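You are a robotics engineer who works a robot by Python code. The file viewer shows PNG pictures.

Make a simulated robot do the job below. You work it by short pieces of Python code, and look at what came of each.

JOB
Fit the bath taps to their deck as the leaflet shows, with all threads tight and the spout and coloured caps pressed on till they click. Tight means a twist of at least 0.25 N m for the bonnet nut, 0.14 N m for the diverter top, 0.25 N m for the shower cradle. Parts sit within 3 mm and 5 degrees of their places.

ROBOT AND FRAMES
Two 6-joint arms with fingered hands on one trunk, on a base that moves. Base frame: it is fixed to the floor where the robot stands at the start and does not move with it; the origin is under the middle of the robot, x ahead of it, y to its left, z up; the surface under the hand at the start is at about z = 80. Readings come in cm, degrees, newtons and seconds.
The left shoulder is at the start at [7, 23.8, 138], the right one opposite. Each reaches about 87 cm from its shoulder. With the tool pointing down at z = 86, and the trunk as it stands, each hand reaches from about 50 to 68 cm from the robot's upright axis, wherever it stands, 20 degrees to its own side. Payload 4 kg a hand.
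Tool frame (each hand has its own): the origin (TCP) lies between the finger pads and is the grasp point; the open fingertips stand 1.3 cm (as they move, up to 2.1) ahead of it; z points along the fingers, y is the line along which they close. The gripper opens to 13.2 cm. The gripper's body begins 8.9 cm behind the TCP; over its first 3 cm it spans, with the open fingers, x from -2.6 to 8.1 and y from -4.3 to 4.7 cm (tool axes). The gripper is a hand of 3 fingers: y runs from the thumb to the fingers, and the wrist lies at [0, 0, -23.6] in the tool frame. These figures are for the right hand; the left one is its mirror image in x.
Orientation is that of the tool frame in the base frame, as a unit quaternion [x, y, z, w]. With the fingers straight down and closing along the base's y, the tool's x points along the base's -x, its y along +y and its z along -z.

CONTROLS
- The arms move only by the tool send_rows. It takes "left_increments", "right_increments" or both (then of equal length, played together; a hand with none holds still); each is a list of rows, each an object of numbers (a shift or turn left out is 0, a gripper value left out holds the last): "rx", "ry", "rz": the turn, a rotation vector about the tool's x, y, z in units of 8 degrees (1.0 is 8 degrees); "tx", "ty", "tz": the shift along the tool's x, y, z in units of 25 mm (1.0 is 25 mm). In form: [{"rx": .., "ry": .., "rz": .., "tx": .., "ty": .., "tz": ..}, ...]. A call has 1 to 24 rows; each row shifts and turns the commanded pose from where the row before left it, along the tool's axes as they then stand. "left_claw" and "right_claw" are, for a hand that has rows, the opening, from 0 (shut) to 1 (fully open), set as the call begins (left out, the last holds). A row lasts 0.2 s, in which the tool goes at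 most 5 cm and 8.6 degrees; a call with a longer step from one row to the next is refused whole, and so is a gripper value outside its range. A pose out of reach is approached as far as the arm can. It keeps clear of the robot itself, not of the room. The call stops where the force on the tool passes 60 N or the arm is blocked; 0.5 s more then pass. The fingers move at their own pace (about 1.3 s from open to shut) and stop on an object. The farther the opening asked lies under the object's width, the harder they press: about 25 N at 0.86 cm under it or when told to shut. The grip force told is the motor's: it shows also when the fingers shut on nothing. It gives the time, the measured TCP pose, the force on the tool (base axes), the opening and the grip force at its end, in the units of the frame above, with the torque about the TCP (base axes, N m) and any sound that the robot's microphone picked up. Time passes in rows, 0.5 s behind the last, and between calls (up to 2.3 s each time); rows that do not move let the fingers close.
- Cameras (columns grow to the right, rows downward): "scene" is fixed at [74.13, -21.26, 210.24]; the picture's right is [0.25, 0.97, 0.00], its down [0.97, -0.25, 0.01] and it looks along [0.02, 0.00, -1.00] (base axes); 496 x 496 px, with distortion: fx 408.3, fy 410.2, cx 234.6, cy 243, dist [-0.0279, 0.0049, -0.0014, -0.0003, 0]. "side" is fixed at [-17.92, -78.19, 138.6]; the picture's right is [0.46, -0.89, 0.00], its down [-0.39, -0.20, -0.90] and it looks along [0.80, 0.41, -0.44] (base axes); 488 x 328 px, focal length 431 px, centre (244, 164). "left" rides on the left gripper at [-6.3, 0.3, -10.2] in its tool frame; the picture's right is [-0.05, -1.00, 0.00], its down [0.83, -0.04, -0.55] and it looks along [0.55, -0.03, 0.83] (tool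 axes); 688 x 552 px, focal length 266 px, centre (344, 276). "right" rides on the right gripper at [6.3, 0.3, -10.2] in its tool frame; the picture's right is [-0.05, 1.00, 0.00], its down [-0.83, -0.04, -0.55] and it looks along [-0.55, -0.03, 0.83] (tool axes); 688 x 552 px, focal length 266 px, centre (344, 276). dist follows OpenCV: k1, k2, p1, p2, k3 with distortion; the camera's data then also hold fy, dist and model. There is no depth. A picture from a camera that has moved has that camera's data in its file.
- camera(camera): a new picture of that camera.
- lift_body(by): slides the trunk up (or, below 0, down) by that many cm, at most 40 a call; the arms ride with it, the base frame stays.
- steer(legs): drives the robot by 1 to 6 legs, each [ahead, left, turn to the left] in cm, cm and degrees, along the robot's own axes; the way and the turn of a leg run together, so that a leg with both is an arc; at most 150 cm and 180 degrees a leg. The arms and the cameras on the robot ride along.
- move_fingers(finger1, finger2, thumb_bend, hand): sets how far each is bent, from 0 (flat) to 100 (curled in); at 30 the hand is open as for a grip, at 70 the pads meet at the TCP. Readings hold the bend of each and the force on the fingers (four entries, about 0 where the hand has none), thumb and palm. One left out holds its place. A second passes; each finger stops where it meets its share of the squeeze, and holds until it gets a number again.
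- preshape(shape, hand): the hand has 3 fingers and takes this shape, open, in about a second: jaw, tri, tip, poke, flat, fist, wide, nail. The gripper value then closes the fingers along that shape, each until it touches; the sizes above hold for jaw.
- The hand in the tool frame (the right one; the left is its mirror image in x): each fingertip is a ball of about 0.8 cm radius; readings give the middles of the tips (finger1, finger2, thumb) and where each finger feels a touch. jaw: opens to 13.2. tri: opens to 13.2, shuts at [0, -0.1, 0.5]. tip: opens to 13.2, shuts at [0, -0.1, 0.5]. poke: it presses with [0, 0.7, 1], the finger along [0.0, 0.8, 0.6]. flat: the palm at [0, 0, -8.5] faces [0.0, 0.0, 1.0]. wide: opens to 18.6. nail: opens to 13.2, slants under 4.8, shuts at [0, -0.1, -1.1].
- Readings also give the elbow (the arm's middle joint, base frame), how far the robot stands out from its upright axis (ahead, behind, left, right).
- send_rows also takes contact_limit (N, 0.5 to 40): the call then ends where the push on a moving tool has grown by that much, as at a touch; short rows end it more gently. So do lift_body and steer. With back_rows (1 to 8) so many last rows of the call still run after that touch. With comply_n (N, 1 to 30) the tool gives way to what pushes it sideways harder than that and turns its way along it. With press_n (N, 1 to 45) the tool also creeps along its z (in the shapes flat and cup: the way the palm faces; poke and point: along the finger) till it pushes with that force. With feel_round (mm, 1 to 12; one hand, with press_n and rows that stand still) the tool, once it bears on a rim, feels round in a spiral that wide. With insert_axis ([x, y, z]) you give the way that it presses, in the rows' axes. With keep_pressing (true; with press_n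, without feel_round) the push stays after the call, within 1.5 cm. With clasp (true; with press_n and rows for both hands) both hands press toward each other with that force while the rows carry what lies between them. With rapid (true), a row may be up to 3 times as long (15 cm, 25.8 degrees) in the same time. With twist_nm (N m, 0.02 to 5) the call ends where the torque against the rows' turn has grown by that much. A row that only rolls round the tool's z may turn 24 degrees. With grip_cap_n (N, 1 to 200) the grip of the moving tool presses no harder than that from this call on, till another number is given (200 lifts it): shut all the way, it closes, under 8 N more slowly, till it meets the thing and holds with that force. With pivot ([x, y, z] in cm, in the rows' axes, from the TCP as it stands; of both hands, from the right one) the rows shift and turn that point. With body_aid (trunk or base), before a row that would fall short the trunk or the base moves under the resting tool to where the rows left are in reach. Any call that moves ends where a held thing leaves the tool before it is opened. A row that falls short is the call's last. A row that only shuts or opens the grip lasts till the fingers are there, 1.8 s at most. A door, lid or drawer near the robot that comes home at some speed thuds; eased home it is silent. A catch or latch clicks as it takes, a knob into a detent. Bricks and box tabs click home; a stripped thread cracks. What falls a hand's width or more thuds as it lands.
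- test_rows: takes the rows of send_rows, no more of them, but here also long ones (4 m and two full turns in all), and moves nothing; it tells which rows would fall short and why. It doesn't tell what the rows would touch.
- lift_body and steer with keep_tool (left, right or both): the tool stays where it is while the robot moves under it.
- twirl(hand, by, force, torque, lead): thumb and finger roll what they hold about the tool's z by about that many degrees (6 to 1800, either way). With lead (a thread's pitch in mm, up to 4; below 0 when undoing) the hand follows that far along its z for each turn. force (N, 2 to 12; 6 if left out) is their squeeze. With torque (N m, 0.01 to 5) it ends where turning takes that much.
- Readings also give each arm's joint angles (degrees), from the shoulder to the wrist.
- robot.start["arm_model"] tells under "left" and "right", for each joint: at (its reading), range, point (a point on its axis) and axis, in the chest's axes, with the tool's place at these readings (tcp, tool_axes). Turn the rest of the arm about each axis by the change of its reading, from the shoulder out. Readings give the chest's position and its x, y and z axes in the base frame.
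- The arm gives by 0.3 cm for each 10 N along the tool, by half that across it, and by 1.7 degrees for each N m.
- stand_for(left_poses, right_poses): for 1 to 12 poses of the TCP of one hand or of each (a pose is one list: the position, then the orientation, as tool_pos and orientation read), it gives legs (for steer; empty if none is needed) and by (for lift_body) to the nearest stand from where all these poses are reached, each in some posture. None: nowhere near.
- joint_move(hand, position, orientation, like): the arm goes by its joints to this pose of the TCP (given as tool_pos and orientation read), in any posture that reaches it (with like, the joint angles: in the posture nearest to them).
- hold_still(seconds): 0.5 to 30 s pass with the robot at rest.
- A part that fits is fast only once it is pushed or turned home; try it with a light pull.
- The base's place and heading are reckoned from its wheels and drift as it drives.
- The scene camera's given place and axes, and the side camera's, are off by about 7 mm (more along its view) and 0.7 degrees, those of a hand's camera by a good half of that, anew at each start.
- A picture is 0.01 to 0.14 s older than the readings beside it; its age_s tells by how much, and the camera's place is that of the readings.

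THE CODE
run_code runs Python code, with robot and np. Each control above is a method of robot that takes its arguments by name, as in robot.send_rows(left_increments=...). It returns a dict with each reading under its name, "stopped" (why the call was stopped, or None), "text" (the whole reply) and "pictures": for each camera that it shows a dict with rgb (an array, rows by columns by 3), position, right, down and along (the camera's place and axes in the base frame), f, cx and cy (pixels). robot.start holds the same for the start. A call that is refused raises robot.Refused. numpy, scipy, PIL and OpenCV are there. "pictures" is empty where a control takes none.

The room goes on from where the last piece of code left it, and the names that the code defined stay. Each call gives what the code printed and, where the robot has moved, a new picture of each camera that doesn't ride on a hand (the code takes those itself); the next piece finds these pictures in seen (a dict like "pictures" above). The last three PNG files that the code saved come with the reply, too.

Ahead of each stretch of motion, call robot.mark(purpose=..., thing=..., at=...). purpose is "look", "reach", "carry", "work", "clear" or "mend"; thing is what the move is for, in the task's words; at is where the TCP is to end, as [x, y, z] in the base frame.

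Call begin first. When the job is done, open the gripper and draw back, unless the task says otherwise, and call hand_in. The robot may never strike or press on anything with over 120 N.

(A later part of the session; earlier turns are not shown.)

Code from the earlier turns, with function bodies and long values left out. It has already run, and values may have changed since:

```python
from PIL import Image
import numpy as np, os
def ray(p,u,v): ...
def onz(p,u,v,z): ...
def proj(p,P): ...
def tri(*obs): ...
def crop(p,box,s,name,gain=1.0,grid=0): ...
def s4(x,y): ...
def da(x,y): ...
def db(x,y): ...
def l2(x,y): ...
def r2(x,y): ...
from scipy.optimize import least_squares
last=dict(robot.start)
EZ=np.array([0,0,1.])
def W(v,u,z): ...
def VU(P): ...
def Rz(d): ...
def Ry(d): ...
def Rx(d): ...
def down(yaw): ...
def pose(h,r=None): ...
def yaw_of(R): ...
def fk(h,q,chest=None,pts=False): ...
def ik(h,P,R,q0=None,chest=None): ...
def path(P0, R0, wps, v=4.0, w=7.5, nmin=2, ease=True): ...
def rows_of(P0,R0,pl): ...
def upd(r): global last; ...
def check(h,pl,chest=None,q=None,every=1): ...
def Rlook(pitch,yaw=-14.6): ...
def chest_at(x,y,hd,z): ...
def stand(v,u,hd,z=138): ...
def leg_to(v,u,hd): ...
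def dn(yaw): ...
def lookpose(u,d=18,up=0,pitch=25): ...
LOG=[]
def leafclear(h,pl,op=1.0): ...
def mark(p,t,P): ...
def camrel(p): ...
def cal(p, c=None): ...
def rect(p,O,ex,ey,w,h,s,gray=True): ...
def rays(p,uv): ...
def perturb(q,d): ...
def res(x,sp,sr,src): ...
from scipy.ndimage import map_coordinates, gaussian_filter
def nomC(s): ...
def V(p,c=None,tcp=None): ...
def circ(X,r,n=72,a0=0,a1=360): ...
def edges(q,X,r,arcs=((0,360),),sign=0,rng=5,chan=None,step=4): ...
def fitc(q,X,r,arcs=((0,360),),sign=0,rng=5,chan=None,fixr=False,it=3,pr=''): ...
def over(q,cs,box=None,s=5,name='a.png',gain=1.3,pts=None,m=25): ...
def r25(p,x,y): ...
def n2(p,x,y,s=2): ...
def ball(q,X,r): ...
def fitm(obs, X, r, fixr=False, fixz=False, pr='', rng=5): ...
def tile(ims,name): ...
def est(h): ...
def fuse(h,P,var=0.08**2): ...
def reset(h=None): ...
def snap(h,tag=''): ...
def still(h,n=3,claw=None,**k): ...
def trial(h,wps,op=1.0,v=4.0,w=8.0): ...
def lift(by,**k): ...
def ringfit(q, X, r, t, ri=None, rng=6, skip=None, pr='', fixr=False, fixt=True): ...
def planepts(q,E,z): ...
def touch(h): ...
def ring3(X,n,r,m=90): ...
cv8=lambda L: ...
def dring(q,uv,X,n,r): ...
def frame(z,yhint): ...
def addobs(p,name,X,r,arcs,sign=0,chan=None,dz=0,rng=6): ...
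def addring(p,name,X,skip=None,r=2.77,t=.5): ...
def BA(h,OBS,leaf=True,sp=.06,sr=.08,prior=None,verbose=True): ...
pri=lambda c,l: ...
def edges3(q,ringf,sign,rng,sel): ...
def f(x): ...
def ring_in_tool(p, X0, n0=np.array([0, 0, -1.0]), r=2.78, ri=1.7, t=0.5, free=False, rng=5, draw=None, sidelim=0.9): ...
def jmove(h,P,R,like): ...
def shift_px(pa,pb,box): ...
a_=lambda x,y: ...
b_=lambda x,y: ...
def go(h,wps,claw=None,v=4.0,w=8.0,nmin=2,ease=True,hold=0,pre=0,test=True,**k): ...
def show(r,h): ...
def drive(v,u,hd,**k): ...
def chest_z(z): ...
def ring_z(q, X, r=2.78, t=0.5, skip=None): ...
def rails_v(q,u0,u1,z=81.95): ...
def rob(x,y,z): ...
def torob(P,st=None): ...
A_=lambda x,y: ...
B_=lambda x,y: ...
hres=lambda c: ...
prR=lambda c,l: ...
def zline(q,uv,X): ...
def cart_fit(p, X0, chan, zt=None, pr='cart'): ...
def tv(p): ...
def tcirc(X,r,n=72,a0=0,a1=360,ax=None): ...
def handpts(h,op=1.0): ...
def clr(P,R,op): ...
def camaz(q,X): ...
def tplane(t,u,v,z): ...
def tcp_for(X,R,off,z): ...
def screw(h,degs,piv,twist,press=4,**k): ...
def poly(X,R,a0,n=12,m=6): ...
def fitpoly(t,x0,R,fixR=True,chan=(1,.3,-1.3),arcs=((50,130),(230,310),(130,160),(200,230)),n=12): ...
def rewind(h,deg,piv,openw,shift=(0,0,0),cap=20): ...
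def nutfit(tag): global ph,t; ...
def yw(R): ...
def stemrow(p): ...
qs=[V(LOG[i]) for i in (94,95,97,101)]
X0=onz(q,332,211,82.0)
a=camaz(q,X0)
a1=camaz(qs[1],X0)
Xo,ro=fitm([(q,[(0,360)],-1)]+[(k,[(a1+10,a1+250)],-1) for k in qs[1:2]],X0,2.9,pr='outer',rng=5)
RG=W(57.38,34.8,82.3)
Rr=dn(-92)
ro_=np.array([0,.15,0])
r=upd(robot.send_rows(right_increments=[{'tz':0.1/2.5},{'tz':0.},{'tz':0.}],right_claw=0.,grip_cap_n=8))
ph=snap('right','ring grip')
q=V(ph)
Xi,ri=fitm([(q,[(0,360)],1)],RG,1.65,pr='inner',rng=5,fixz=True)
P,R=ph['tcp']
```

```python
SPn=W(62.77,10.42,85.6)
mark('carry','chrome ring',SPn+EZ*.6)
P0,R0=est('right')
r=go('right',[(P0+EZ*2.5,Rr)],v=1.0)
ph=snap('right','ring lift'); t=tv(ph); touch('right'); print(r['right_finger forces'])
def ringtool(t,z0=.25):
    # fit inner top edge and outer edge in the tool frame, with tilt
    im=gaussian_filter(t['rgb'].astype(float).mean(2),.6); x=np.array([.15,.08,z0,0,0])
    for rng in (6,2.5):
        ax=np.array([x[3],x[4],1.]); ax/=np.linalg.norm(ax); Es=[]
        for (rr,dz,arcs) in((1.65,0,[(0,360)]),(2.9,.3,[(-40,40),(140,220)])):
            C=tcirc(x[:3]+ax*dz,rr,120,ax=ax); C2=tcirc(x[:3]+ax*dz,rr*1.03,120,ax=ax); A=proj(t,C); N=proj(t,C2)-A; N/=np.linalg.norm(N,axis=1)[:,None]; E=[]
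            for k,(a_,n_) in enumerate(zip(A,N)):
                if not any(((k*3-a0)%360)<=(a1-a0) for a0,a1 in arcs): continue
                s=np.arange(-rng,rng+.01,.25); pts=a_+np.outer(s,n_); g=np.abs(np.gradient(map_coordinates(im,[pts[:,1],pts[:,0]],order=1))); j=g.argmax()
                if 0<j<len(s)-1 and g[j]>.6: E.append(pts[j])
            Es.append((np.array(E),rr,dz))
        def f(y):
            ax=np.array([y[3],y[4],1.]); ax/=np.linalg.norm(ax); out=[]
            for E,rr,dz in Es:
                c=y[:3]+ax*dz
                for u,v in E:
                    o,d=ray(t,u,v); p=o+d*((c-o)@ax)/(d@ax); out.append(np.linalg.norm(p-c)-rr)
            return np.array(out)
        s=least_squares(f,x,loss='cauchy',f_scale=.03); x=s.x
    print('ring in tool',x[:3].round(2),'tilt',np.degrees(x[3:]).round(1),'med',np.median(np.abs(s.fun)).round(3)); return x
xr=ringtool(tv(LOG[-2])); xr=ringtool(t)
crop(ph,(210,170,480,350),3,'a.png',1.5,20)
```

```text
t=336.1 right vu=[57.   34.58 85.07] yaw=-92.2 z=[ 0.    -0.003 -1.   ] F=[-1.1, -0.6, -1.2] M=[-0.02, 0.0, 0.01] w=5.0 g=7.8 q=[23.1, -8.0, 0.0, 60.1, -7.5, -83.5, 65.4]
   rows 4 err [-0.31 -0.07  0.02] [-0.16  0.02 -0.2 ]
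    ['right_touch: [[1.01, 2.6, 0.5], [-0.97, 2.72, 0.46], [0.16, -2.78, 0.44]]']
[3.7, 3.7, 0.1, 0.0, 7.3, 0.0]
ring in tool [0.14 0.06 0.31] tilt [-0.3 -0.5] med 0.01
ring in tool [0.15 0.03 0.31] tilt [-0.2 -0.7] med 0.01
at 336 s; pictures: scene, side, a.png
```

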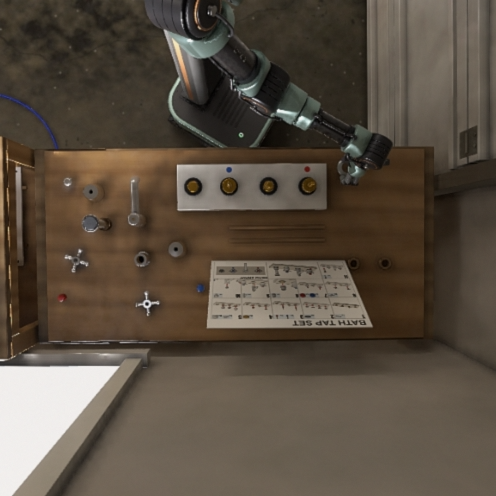

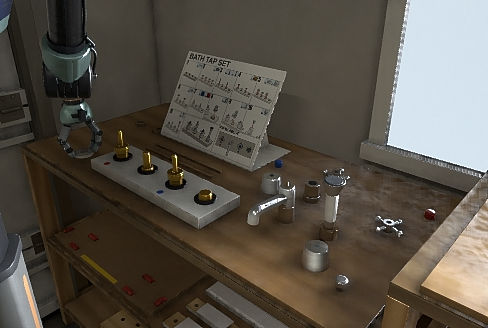

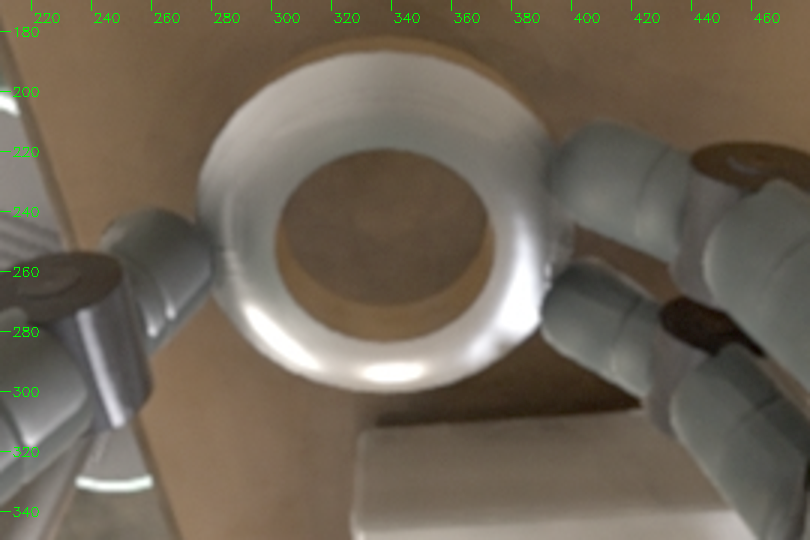

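```python
rof=np.array([.15,.04,0]); Rr=dn(-92)
wps=[(W(58.2,32.5,91.5),Rr),(W(60.5,24,96),Rr),(W(62.3,15,95.5),Rr),(tcp_for(SPn,Rr,rof,93.3),Rr),(tcp_for(SPn,Rr,rof,92.0),Rr)]
check('right',path(*est('right'),wps),every=2)
r=go('right',wps,v=3.5)
ph=snap('right','ring over spigot'); t=tv(ph); q=V(ph); xr=ringtool(t)
crop(ph,(240,130,450,330),4,'a.png',1.5,20)
```

```text
0 [64.2 18.8 86.8] [ 23.  -8.   0.  63.  -7. -86.  65.] err 0.0 elb [ 44.  -5. 115.] wr [ 64.  19. 110.]
2 [64.6 15.2 93.1] [  17.   -5.    0.   83.   -5. -100.   62.] err 0.0 elb [ 43.  -8. 114.] wr [ 65.  15. 117.]
4 [64.6  8.5 96. ] [  10.    2.    0.   98.    2. -108.   62.] err 0.0 elb [ 43. -13. 113.] wr [ 65.   9. 120.]
6 [64.3  1.2 95.7] [   0.   14.    0.  108.   15. -108.   66.] err 0.0 elb [ 44. -22. 112.] wr [ 64.   1. 119.]
8 [63.3 -5.7 93.8] [-12.  28.   0. 113.  27. -99.  72.] err 0.0 elb [ 44. -31. 115.] wr [ 63.  -6. 117.]
9 [63.3 -5.9 92. ] [-12.  26.   0. 111.  26. -96.  70.] err 0.0 elb [ 44. -31. 115.] wr [ 63.  -6. 116.]
t=338.9 right vu=[62.74 10.43 92.24] yaw=-92.0 z=[ 0.  0. -1.] F=[0.9, -0.4, -1.6] M=[-0.03, -0.02, 0.0] w=5.0 g=8.4 q=[-12.4, 26.1, 0.0, 111.9, 25.6, -97.3, 71.0]
   rows 11 err [0.01 0.16 0.24] [ 0.    0.   -0.04]
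ring in tool [ 0.69  0.19 -0.72] tilt [9.7 0.4] med 0.025
at 339 s; pictures: scene, side, a.png
```

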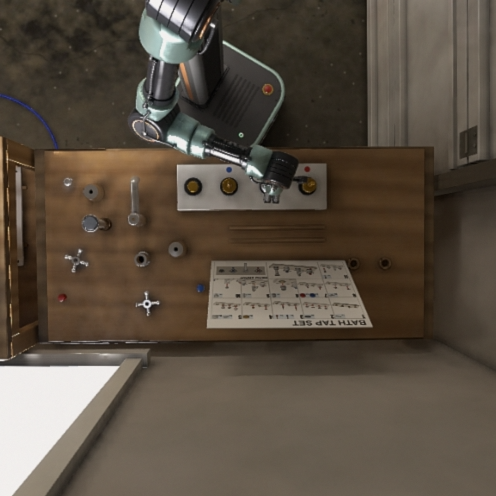

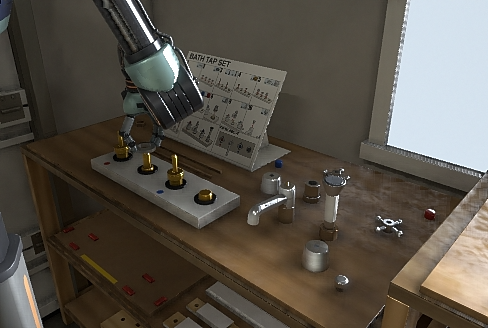

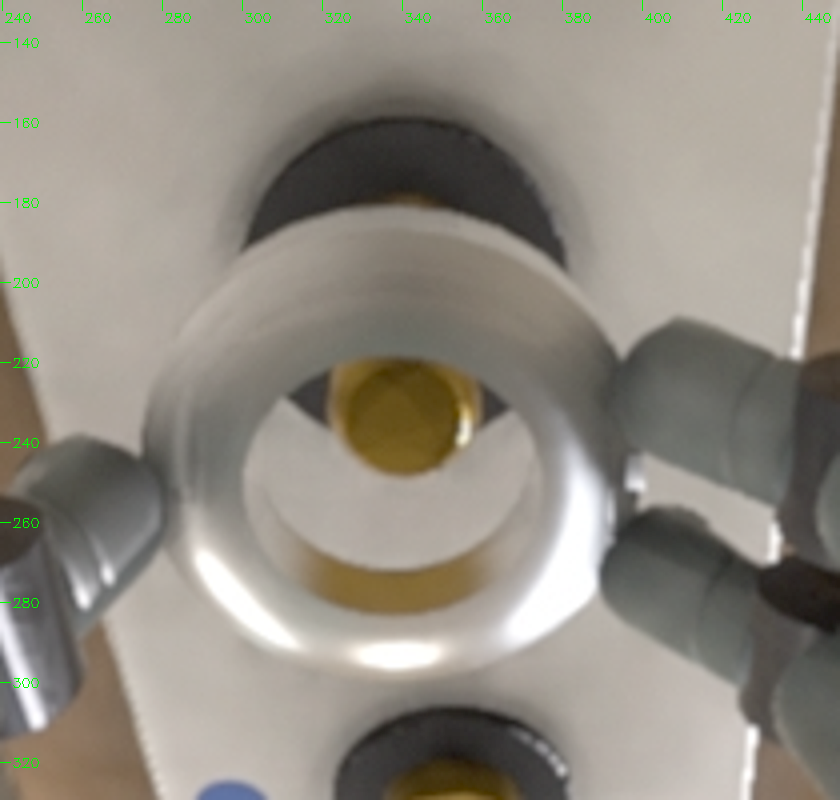

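```python
a=camaz(q,SPn)
Xs,rs=fitm([(q,[(a+80,a+280)],-1,[1,.3,-1.3])],SPn*[1,1,0]+EZ*89.7,.8,fixz=True,pr='spigot top',rng=6)
Xw,rw=fitm([(q,[(a-70,a+70)],1)],SPn*[1,1,0]+EZ*84.4,2.75,fixz=True,fixr=True,pr='washer bottom',rng=4)
Xw2,rw2=fitm([(q,[(a-70,a+70),(a+135,a+150),(a+210,a+225)],1)],SPn*[1,1,0]+EZ*84.65,2.75,fixz=True,pr='washer',rng=4)
print('collar near edge',VU(onz(q,341,178,84.9)), 'tcp',VU(ph['tcp'][0]))
P,R=ph['tcp']
over(q,[circ(Xs,rs,36),circ(Xw,rw,36),circ(Xs*[1,1,0]+EZ*84.9,1.6,36),circ(P+R.apply([.15,.04,.31]),1.65,36),circ(Xs-EZ*.3,1.0,36)],box=(280,145,400,295),s=6)
```

```text
spigot top vu [62.92 10.62 89.7 ] r 0.966 inl 50 / 50 rms 0.014
washer bottom vu [62.85 10.48 84.4 ] r 2.75 inl 35 / 35 rms 0.023
washer vu [62.86 10.42 84.65] r 2.828 inl 36 / 41 rms 0.03
collar near edge [63.041 12.139 84.9  ] tcp [62.769 10.391 92.184]
at 339 s; pictures: a.png
```

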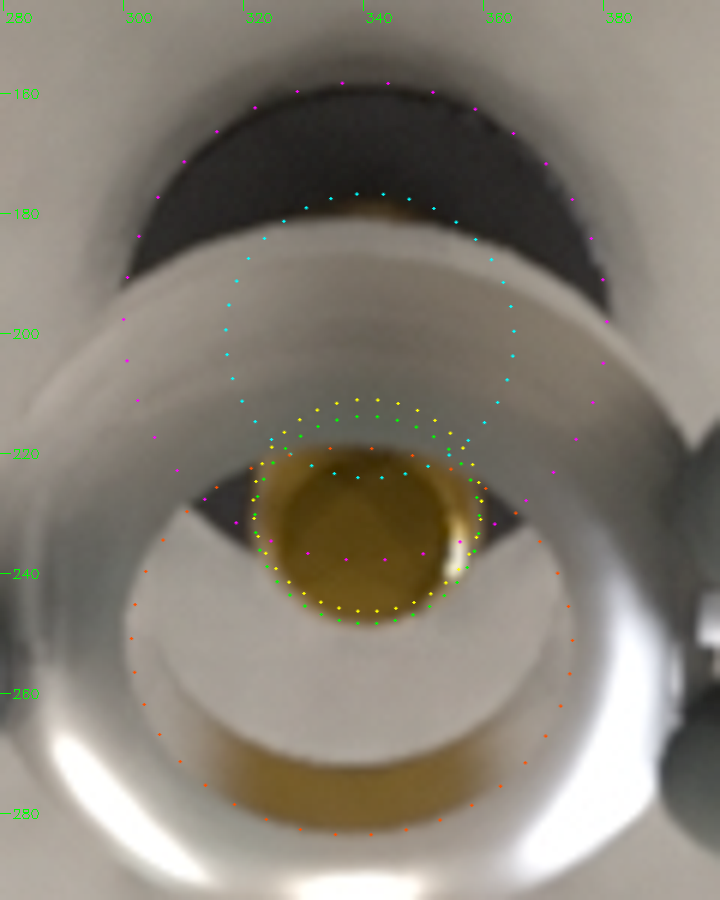

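```python
SPn=W(62.92,10.52,85.6)
r=go('right',[(tcp_for(SPn,Rr,rof,90.5),Rr),(tcp_for(SPn,Rr,rof,87.5),Rr)],v=0.5,contact_limit=3)
ph=snap('right','ring above collar'); t=tv(ph); q=V(ph); P,R=ph['tcp']
Xs,rs=fitm([(q,[(a+80,a+280)],-1,[1,.3,-1.3])],SPn*[1,1,0]+EZ*89.7,.95,fixz=True,pr='spigot top',rng=6); print('ring',VU(P+R.apply([.15,.04,.31])))
over(q,[circ(Xs,rs,36),circ(SPn,1.6,36),circ(P+R.apply([.15,.04,.31]),1.65,36),circ(SPn,1.0,36)],box=(265,170,415,330),s=5)
```

```text
t=341.9 right vu=[62.93 10.29 87.56] yaw=-92.0 z=[ 0.003  0.    -1.   ] F=[0.0, -0.6, -0.7] M=[0.0, 0.01, -0.01] w=5.0 g=8.2 q=[-12.4, 22.0, 0.0, 104.0, 21.4, -90.5, 66.6]
   rows 11 err [ 0.06 -0.08  0.06] [-0.02 -0.16 -0.04]
spigot top vu [62.87 10.54 89.7 ] r 0.846 inl 48 / 49 rms 0.019
ring [62.938 10.483 87.209]
at 342 s; pictures: scene, side, a.png
```

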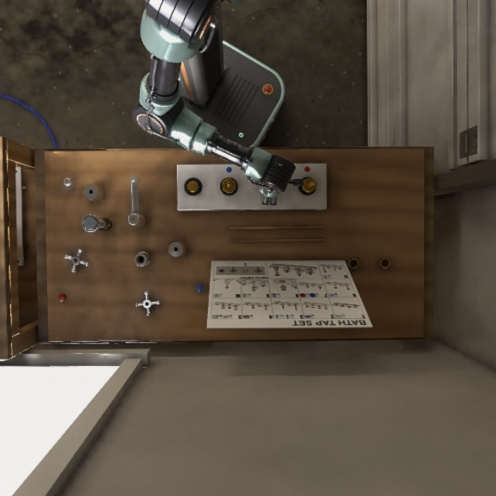

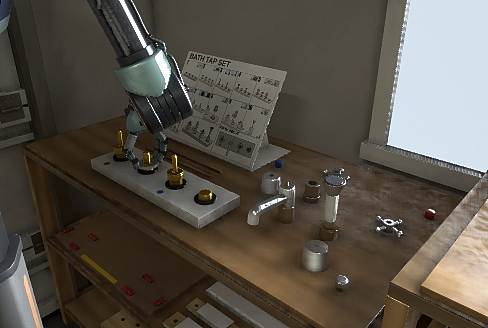

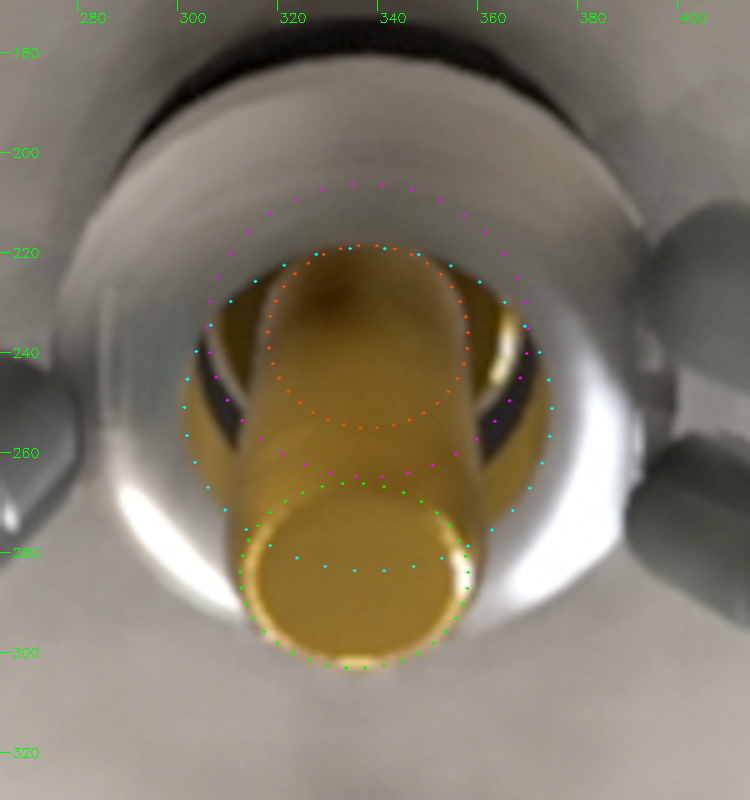

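```python
SPn=W(62.86,10.54,85.6)
r=go('right',[(tcp_for(SPn,Rr,rof,87.2),Rr),(tcp_for(SPn,Rr,rof,85.7),Rr)],v=0.2,contact_limit=3,ease=False)
ph=snap('right','ring down'); t=tv(ph); q=V(ph); P,R=ph['tcp']; touch('right')
over(q,[circ(SPn,1.6,36),circ(P+R.apply([.15,.04,.31]),1.65,36)],box=(255,160,425,340),s=5)
```

```text
t=344.0 right vu=[62.85 10.46 86.41] yaw=-92.0 z=[ 0.003  0.    -1.   ] F=[1.6, -1.3, 0.4] M=[-0.03, -0.01, 0.0] w=5.03 g=8.8 q=[-12.1, 20.7, 0.0, 102.0, 20.1, -89.0, 65.6]
    stopped in row 8 (right hand): the force on the tool changed by as much as was asked; the commanded pose now lies on the row's line, as far along as the tool got
   rows 10 err [0.03 0.07 0.71] [-0.02 -0.16 -0.04]
    ['right_touch: [[0.89, 2.69, 0.46], [-1.01, 2.63, 0.54], [0.07, -2.75, 0.45]]']
at 344 s; pictures: scene, side, a.png
```

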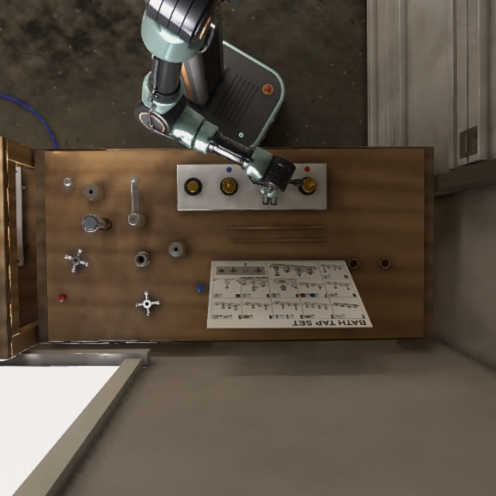

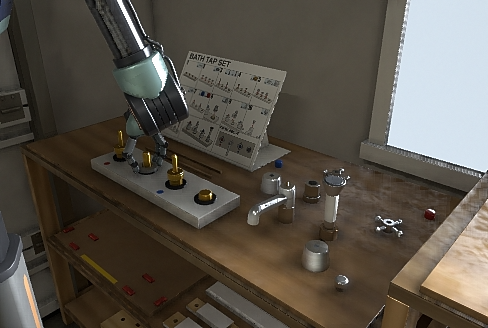

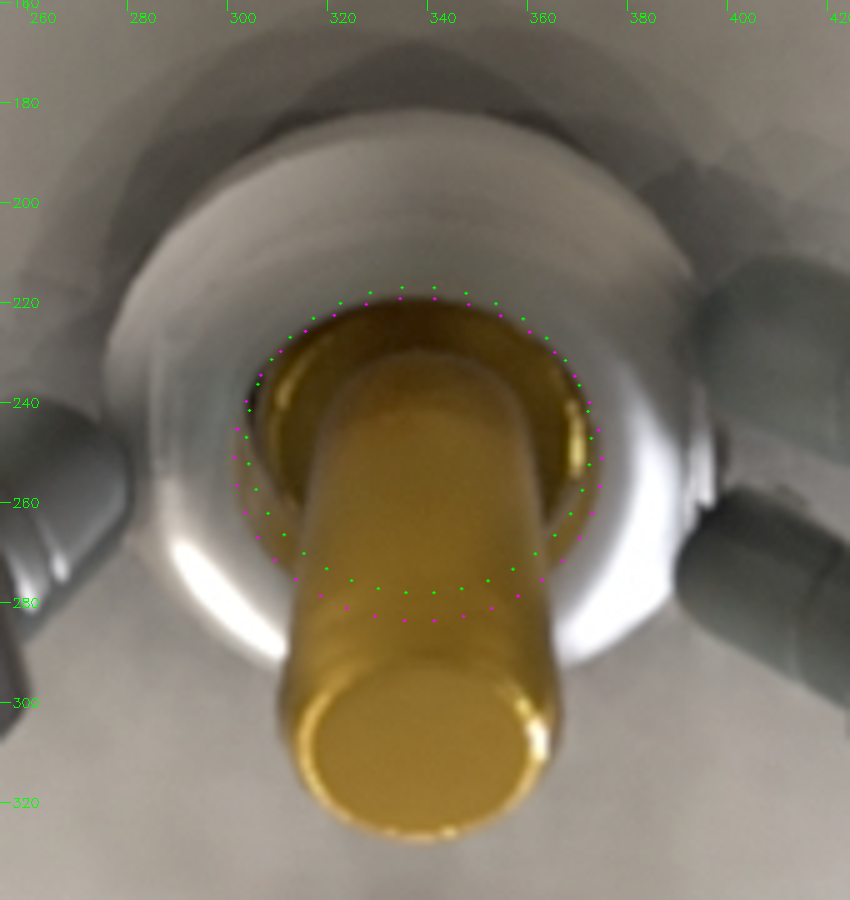

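```python
P0,R0=est('right')
mark('clear','chrome ring',P0+EZ*6)
r=go('right',[(P0+EZ*1.5,R0),(P0+EZ*6,R0)],claw=8.0/13.2,pre=2,grip_cap_n=20,v=3)
ph=snap('right','ring released'); q=V(ph); a=camaz(q,SPn)
Xi,ri=fitm([(q,[(a-130,a+130)],-1,[1,.3,-1.3])],SPn*[1,1,0]+EZ*86.0,1.65,pr='inner',rng=4,fixz=True)
over(q,[circ(SPn*[1,1,0]+EZ*86.0,1.65,36),circ(SPn*[1,1,0]+EZ*85.7,2.9,36),circ(SPn*[1,1,0]+EZ*84.9,2.9,36),circ(SPn*[1,1,0]+EZ*89.7,.85,36)],s=7,m=12)
for st in [(15.8,-2.8,36),(15.8,-2.8,40),(15.8,-2.8,45),(15.8,-2.8,50)]:
    ch=stand(*st,143.3); print(st)
    for P,y in [(W(81.4,-18,85),-90),(W(81.4,-18,92),-90),(W(73,-10,97),-90),(W(62.9,-1.6,98),-90),(W(62.9,-1.6,88.5),-90)]:
        qq,e=ik('right',P,dn(y),np.array([-5,30,0,90,30,-80,50.]),ch); print('   ',VU(P),y,qq.round(0),round(e,2))
```

```text
t=346.6 right vu=[62.57 10.38 92.54] yaw=-92.0 z=[ 0.004  0.002 -1.   ] F=[-0.4, -0.7, -0.4] M=[-0.01, 0.01, 0.0] w=7.75 g=0.1 q=[-12.4, 26.0, 0.0, 112.6, 25.5, -97.8, 71.2]
   rows 6 err [-0.25 -0.04  0.18] [ 0.07 -0.09  0.09]
inner vu [62.88 10.43 86.  ] r 1.655 inl 52 / 58 rms 0.028
(15.8, -2.8, 36)
    [ 81.4 -18.   85. ] -90 [ 12.  33.   0.  62.  33. -78.  21.] 0.0
    [ 81.4 -18.   92. ] -90 [  8.  40.   0.  76.  39. -87.  27.] 0.0
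    [ 73. -10.  97.] -90 [   1.   33.    0.  102.   34. -101.   43.] 0.0
    [62.9 -1.6 98. ] -90 [  -2.    8.    0.  116.    9. -114.   40.] 0.0
    [62.9 -1.6 88.5] -90 [ -5.   6.   0. 102.   6. -97.  37.] 0.0
(15.8, -2.8, 40)
    [ 81.4 -18.   85. ] -90 [  5.  39.   0.  65.  40. -76.  24.] 0.0
    [ 81.4 -18.   92. ] -90 [  0.  47.   0.  79.  48. -83.  32.] 0.0
    [ 73. -10.  97.] -90 [ -6.  43.   0. 105.  43. -95.  50.] 0.0
    [62.9 -1.6 98. ] -90 [  -6.   17.    0.  119.   18. -112.   49.] 0.0
    [62.9 -1.6 88.5] -90 [ -9.  12.   0. 105.  12. -96.  43.] 0.0
(15.8, -2.8, 45)
    [ 81.4 -18.   85. ] -90 [ -4.  46.   0.  68.  49. -71.  28.] 0.0
    [ 81.4 -18.   92. ] -90 [-12.  57.   0.  82.  59. -74.  38.] 0.0
    [ 73. -10.  97.] -90 [-18.  59.   0. 108.  56. -82.  60.] 0.0
    [62.9 -1.6 98. ] -90 [ -13.   29.    0.  122.   30. -106.   61.] 0.0
    [62.9 -1.6 88.5] -90 [-14.  20.   0. 108.  20. -93.  51.] 0.0
(15.8, -2.8, 50)
    [ 81.4 -18.   85. ] -90 [-15.  53.   0.  70.  59. -64.  32.] 0.0
    [ 81.4 -18.   92. ] -90 [-29.  70.   0.  84.  74. -59.  43.] 0.0
    [ 73. -10.  97.] -90 [-43.  90.   0. 109.  73. -50.  75.] 0.42
    [62.9 -1.6 98. ] -90 [-21.  45.   0. 125.  42. -95.  74.] 0.0
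    [62.9 -1.6 88.5] -90 [-21.  29.   0. 110.  27. -88.  60.] 0.0
at 347 s; pictures: scene, side, a.png
```

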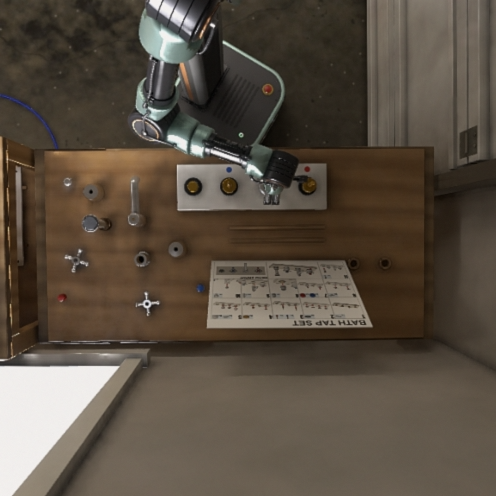

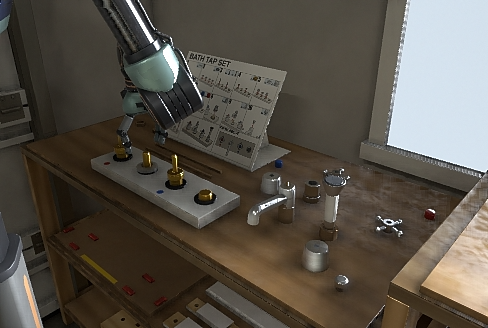

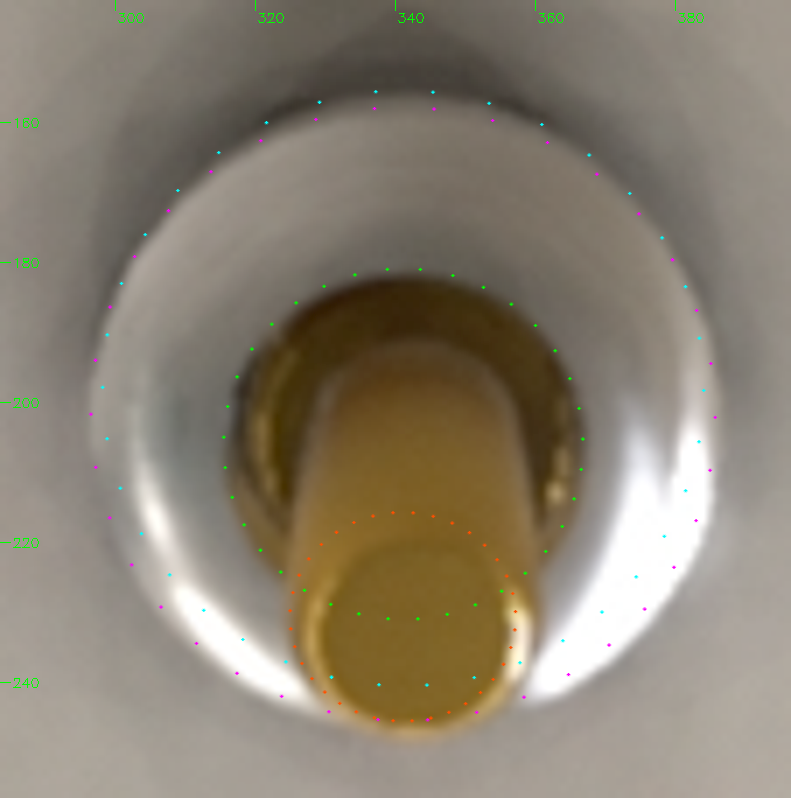

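```python
SB=W(81.6,-18.2,86.5); Rb=dn(-100)
mark('reach','shroud',SB-EZ*1.5)
r=go('right',[(W(65.5,9.6,94),dn(-88)),(W(71,7,94.5),dn(-80))],v=3.5)
drive(15.8,-2.8,40)
r=go('right',[(W(79.5,-17.2,92.5),Rb),(W(81.4,-18.2,90.0),Rb)])
ph=snap('right','shroudB hover'); q=V(ph); crop(ph,(240,130,450,330),4,'a.png',1.5,20); Image.fromarray(ph['rgb']).save('b.png')
```

```text
t=347.8 right vu=[71.25  7.29 94.69] yaw=-80.3 z=[-0.004  0.005 -1.   ] F=[0.2, 1.4, -0.3] M=[0.01, 0.04, -0.01] w=7.77 g=0.1 q=[-11.7, 45.9, 0.0, 105.7, 44.8, -89.1, 60.8]
   rows 4 err [0.25 0.29 0.19] [ 0.33  0.15 -0.31]
base [15.778 -2.599] 39.03 None [14.69, -6.55, 143.36] L [ 28.946  47.677 101.22 ] R [ 71.313 -12.793  94.63 ]
t=351.0 right vu=[ 81.29 -18.04  90.1 ] yaw=-100.1 z=[-0.001  0.001 -1.   ] F=[0.4, -0.3, -0.1] M=[0.02, -0.05, 0.01] w=7.77 g=0.2 q=[2.3, 43.7, 0.0, 75.9, 44.5, -82.0, 39.4]
   rows 5 err [-0.11  0.16  0.1 ] [ 0.1   0.06 -0.12]
at 351 s; pictures: scene, side, a.png, b.png
```

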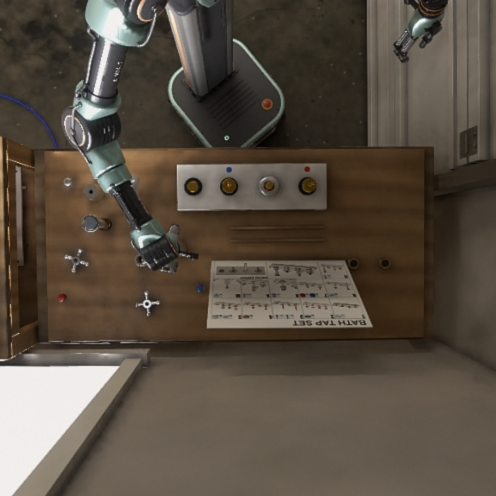

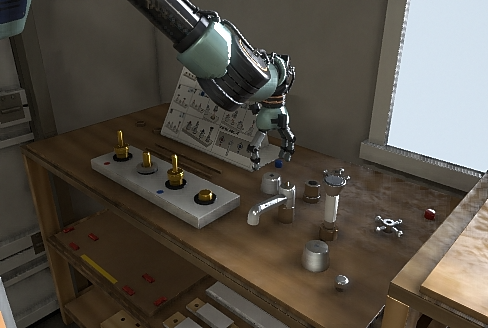

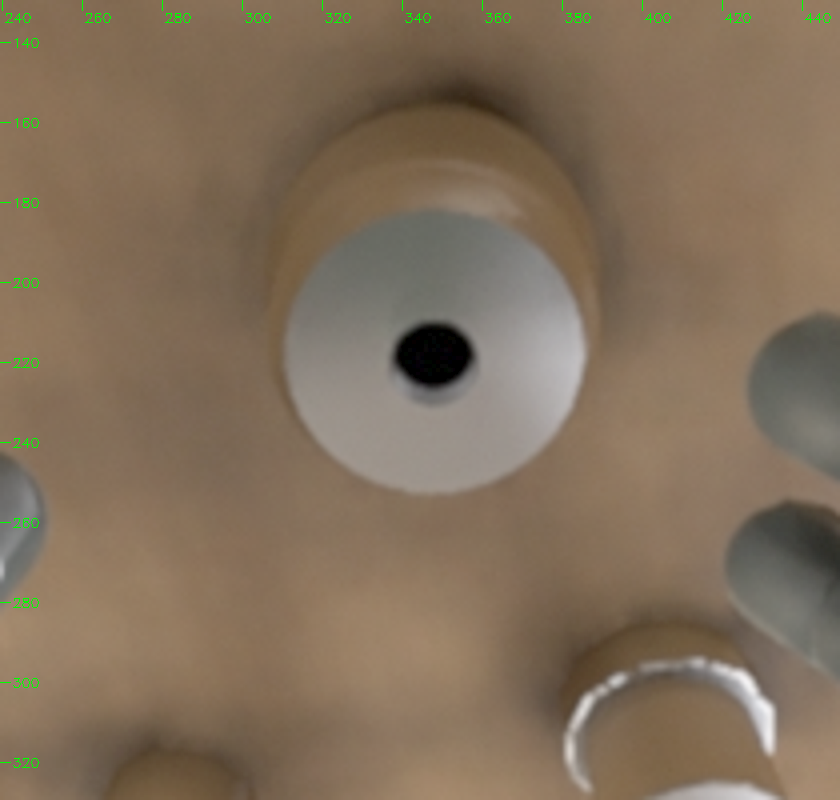

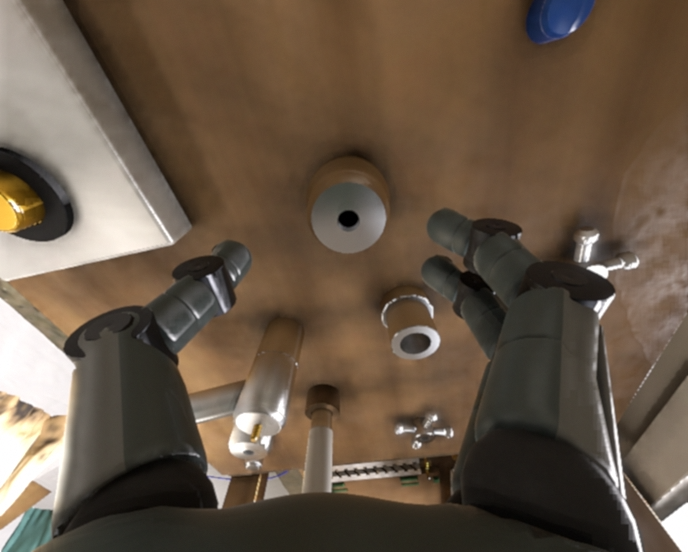

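```python
X0=onz(q,348,217,86.3); a=camaz(q,X0); print(VU(X0),a)
for z in (85.5,86,86.5): Xt,rt=fitm([(q,[(0,360)],-1,[-1,0,1.6])],onz(q,348,216,z),2.2,fixz=True,pr='top',rng=5)
Xb,rb=fitm([(q,[(a-75,a+75)],-1,[1,0,-1])],Xt*[1,1,0]+EZ*81.2,2.9,fixz=True,pr='base',rng=4)
print('near base',VU(onz(q,349,155,81.2)))
A=over(q,[circ(Xt,rt,36),circ(Xb,rb,36)],s=6,m=12,gain=1.6,name=None)
p2=[p for p in LOG if p['tag']=='nutB hover'][0]
B=crop(p2,(455,150,620,280),5,None,1.6,20); C=crop(seen['side'],(296,232,336,278),12,None,1.3,10)
tile([A,B,C],'a.png')
```

```text
[ 81.967 -17.747  86.3  ] 79.94811745814877
top vu [ 81.88 -18.24  85.5 ] r 2.193 inl 90 / 90 rms 0.008
top vu [ 81.91 -18.04  86.  ] r 2.119 inl 90 / 90 rms 0.008
top vu [ 81.95 -17.84  86.5 ] r 2.045 inl 90 / 90 rms 0.007
base vu [ 81.86 -18.44  81.2 ] r 2.953 inl 37 / 37 rms 0.018
near base [ 82.596 -15.506  81.2  ]
at 351 s; pictures: a.png
```

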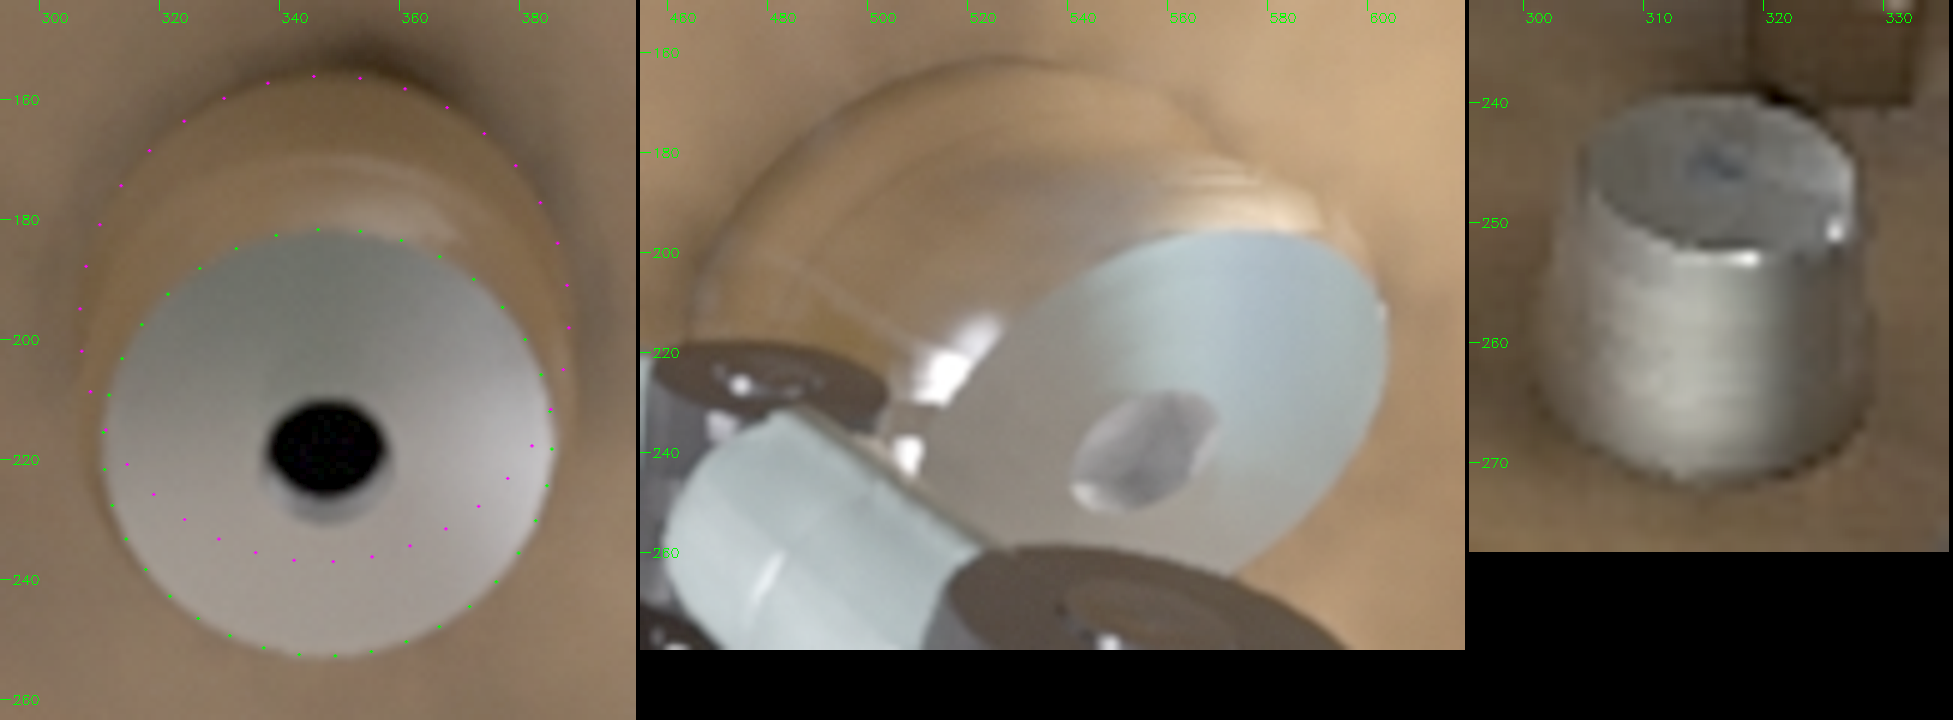

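```python
SB=W(81.86,-18.4,85.15); so=np.array([0,.15,0])
r=go('right',[(tcp_for(SB,Rb,so,87.5),Rb),(tcp_for(SB,Rb,so,83.1),Rb)],v=2)
ph=snap('right','shroudB low'); q=V(ph); P,R=ph['tcp']
Xt,rt=fitm([(V(LOG[-2]),[(0,360)],-1,[-1,0,1.6]),(q,[(0,360)],-1,[-1,0,1.6])],SB,2.25,pr='top',rng=7); print(R.inv().apply(Xt-P).round(2))
over(q,[circ(Xt,rt,36),circ(Xt*[1,1,0]+EZ*81.2,2.92,36)],s=3,box=(210,160,480,380),gain=1.5)
```

```text
t=352.3 right vu=[ 81.85 -18.29  82.94] yaw=-100.1 z=[-0.001  0.001 -1.   ] F=[0.1, -0.3, -0.3] M=[-0.01, 0.0, 0.0] w=7.77 g=0.1 q=[8.6, 35.8, 0.0, 58.7, 37.4, -73.1, 30.6]
   rows 5 err [ 0.14  0.09 -0.16] [ 0.1   0.06 -0.12]
top vu [ 81.85 -18.26  85.43] r 2.207 inl 176 / 176 rms 0.028
[ 0.06  0.11 -2.38]
at 352 s; pictures: scene, side, a.png
```

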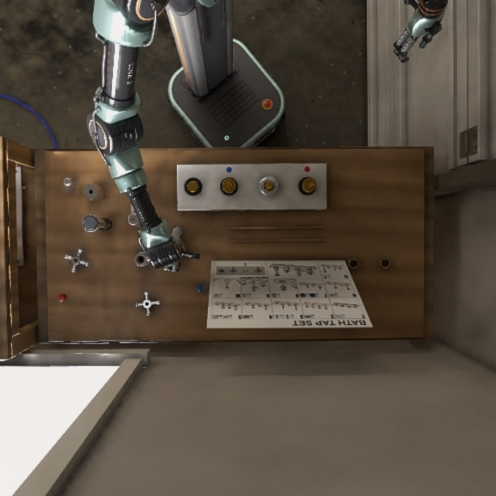

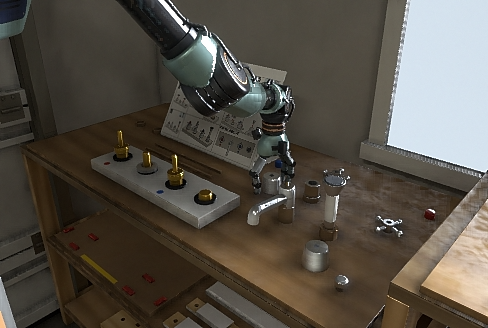

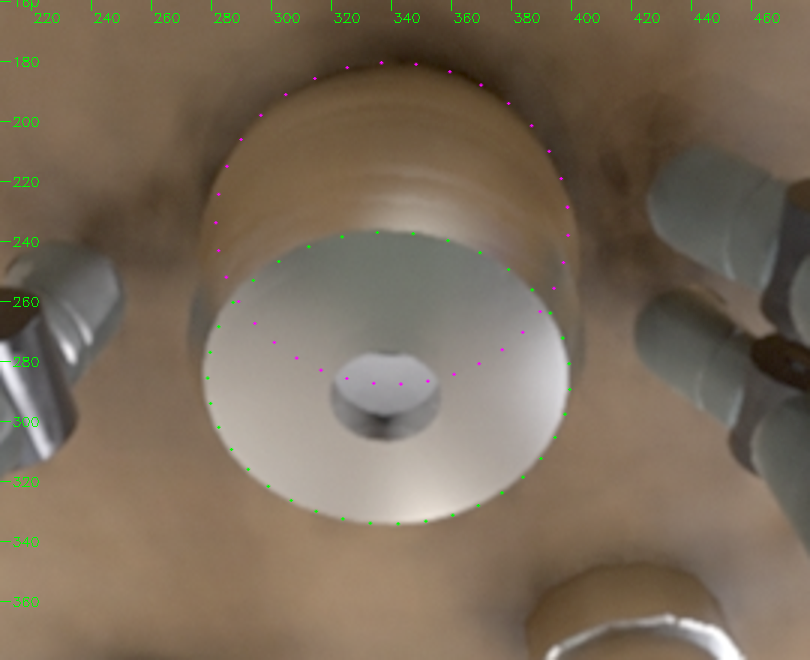

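```python
r=still('right',2,claw=0,grip_cap_n=12); touch('right')
COn=W(62.9,-1.5,88.3); Rs=dn(-62)
mark('carry','shroud',COn-EZ*1.5)
P0,R0=est('right')
r=go('right',[(P0+EZ*3.5,R0),(W(76,-14,93.5),dn(-85)),(W(67.5,-8,96.3),dn(-66)),(W(64.7,-4.9,96.3),Rs)],v=3.5)
ph=snap('right','shroudB near cold'); q=V(ph); t=tv(ph); touch('right'); Image.fromarray(ph['rgb']).save('b.png')
crop(ph,(240,80,450,350),3.5,'a.png',1.5,20)
```

```text
t=354.2 right vu=[ 81.83 -18.29  82.95] yaw=-100.1 z=[-0.001  0.001 -1.   ] F=[-0.4, -0.1, -0.1] M=[0.0, 0.03, 0.01] w=5.05 g=11.3 q=[8.6, 35.8, 0.0, 58.8, 37.4, -73.1, 30.7]
   tips [[1.22, 3.42, 0.46], [-1.16, 3.48, 0.5], [0.04, -3.24, 0.35]] ff [5.2, 5.5, 0.1, 0.0, 10.3, 0.0]
    ['right_touch: [[0.94, 2.81, 0.53], [-1.02, 2.76, 0.46], [-0.07, -2.72, 0.52]]']
t=356.8 right vu=[64.8  -4.98 96.42] yaw=-61.8 z=[ 0.    -0.004 -1.   ] F=[0.1, 0.6, -1.3] M=[0.01, -0.01, -0.02] w=5.03 g=12.3 q=[-7.9, 24.7, 0.0, 116.3, 25.4, -106.0, 22.0]
   rows 10 err [ 0.1  -0.08  0.12] [-0.25  0.05  0.19]
    ['right_touch: [[0.9, 2.76, 0.54], [-1.03, 2.87, 0.56], [-0.14, -2.73, 0.67]]']
at 357 s; pictures: scene, side, b.png, a.png
```

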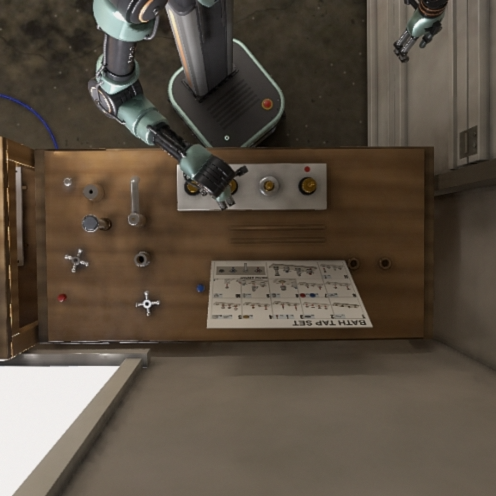

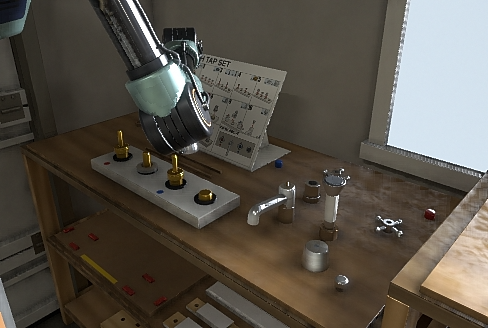

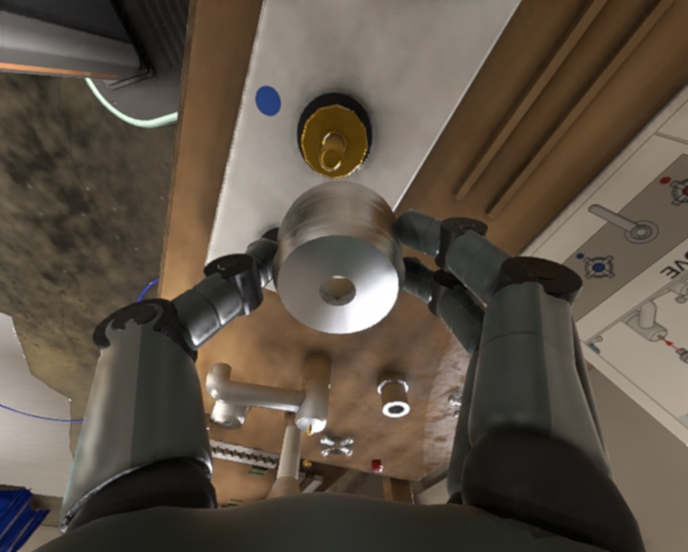

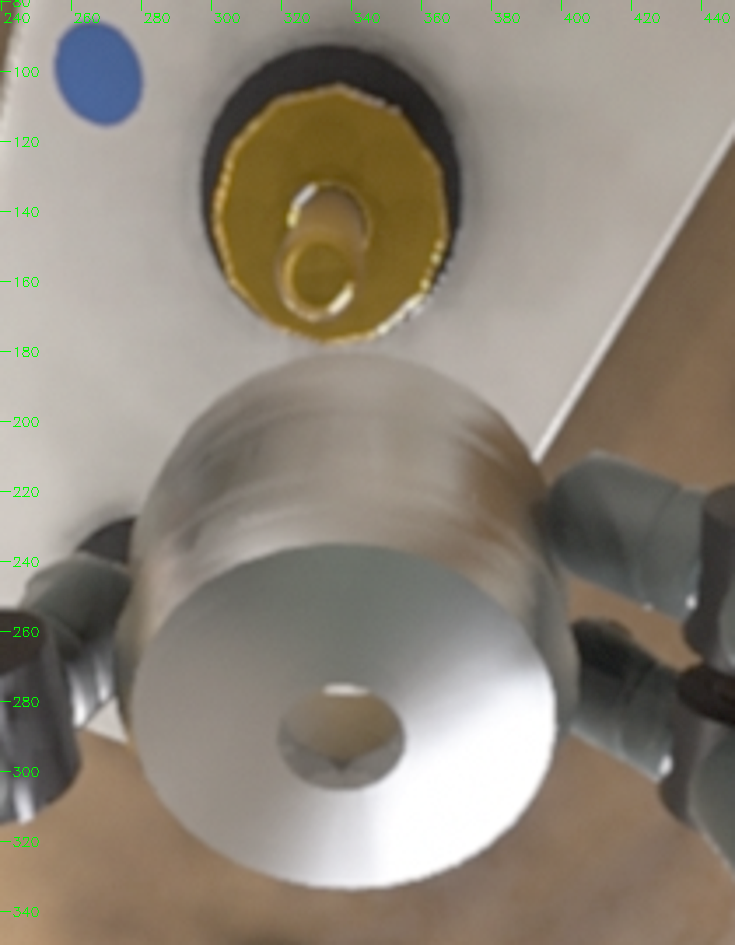

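```python
def toolfit(t,x0,r,arcs=((0,360),),sign=0,chan=None,fixz=False,fixr=True,rng=5,pr=''):
    # circle normal to tool z, in tool frame
    im=t['rgb'].astype(float); im=gaussian_filter(im.mean(2) if chan is None else im@np.array(chan,float),.6); x=np.r_[x0,r].astype(float)
    for g_ in (rng,2.5,2):
        E=[]
        for a0,a1 in arcs:
            for a in np.radians(np.arange(a0,a1,4)):
                d=np.array([np.cos(a),np.sin(a),0]); A,B=proj(t,np.array([x[:3]+d*x[3],x[:3]+d*x[3]*1.03])); n_=(B-A)/np.linalg.norm(B-A)
                s=np.arange(-g_,g_+.01,.25); pts=A+np.outer(s,n_); g=np.gradient(map_coordinates(im,[pts[:,1],pts[:,0]],order=3,prefilter=False)); g=np.abs(g) if sign==0 else g*sign; j=g.argmax()
                if 0<j<len(s)-1 and g[j]>.4: E.append(pts[j])
        O=np.array([ray(t,u,v)[0] for u,v in E]); Dd=np.array([ray(t,u,v)[1] for u,v in E])
        def f(y):
            z=x[2] if fixz else y[2]; rr=x[3] if fixr else y[3]; Q=O+Dd*((z-O[:,2])/Dd[:,2])[:,None]; return np.linalg.norm(Q[:,:2]-y[:2],axis=1)-rr
        s=least_squares(f,x,loss='cauchy',f_scale=.03); x[:2]=s.x[:2]
        if not fixz: x[2]=s.x[2]
        if not fixr: x[3]=s.x[3]
    print(pr,'tool',x.round(2),'n',len(E),'med',np.median(np.abs(s.fun)).round(3)); return x
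xt0=toolfit(tv(LOG[-2]),[.06,.11,-2.38],2.2,pr='before')
xt=toolfit(t,[.06,.11,-2.38],2.2,pr='top')
xb=toolfit(t,[.06,.11,1.8],2.92,arcs=((-50,50),),fixz=True,pr='base')
xb0=toolfit(tv(LOG[-2]),[.06,.11,1.8],2.92,arcs=((-50,50),),fixz=True,pr='base before')
print('hole',tplane(t,337.3,290,xt[2]-.3).round(2))
print('stem top',VU(onz(q,330.8,158.7,92.9)),'nut hole',VU(onz(q,333.5,142.5,88.3)))
Xn,rn=fitm([(q,[(0,360)],-1,[1,.3,-1.3])],onz(q,333.5,142,88.3),2.0,fixz=True,pr='nut',rng=4)
Xd,rd=fitm([(q,[(0,360)],-1,[-1,0,1])],onz(q,268,101,84.4),.85,fixz=True,pr='dot',rng=4)
over(q,[circ(Xn,rn,36),circ(Xn*[1,1,0]+EZ*92.9,.55,24),circ(Xn,.68,24)],s=8,m=8)
```

```text
before tool [ 0.12  0.08 -2.44  2.2 ] n 86 med 0.001
top tool [ 0.15  0.07 -2.41  2.2 ] n 84 med 0.011
base tool [0.05 0.11 1.8  2.92] n 25 med 0.011
base before tool [-0.02  0.12  1.8   2.92] n 25 med 0.021
hole [ 0.39  0.06 -2.71]
stem top [62.977 -1.913 92.9  ] nut hole [62.925 -1.825 88.3  ]
nut vu [62.98 -1.88 88.3 ] r 2.054 inl 88 / 89 rms 0.024
dot vu [57.81 -1.93 84.4 ] r 0.861 inl 90 / 90 rms 0.005
at 357 s; pictures: a.png
```

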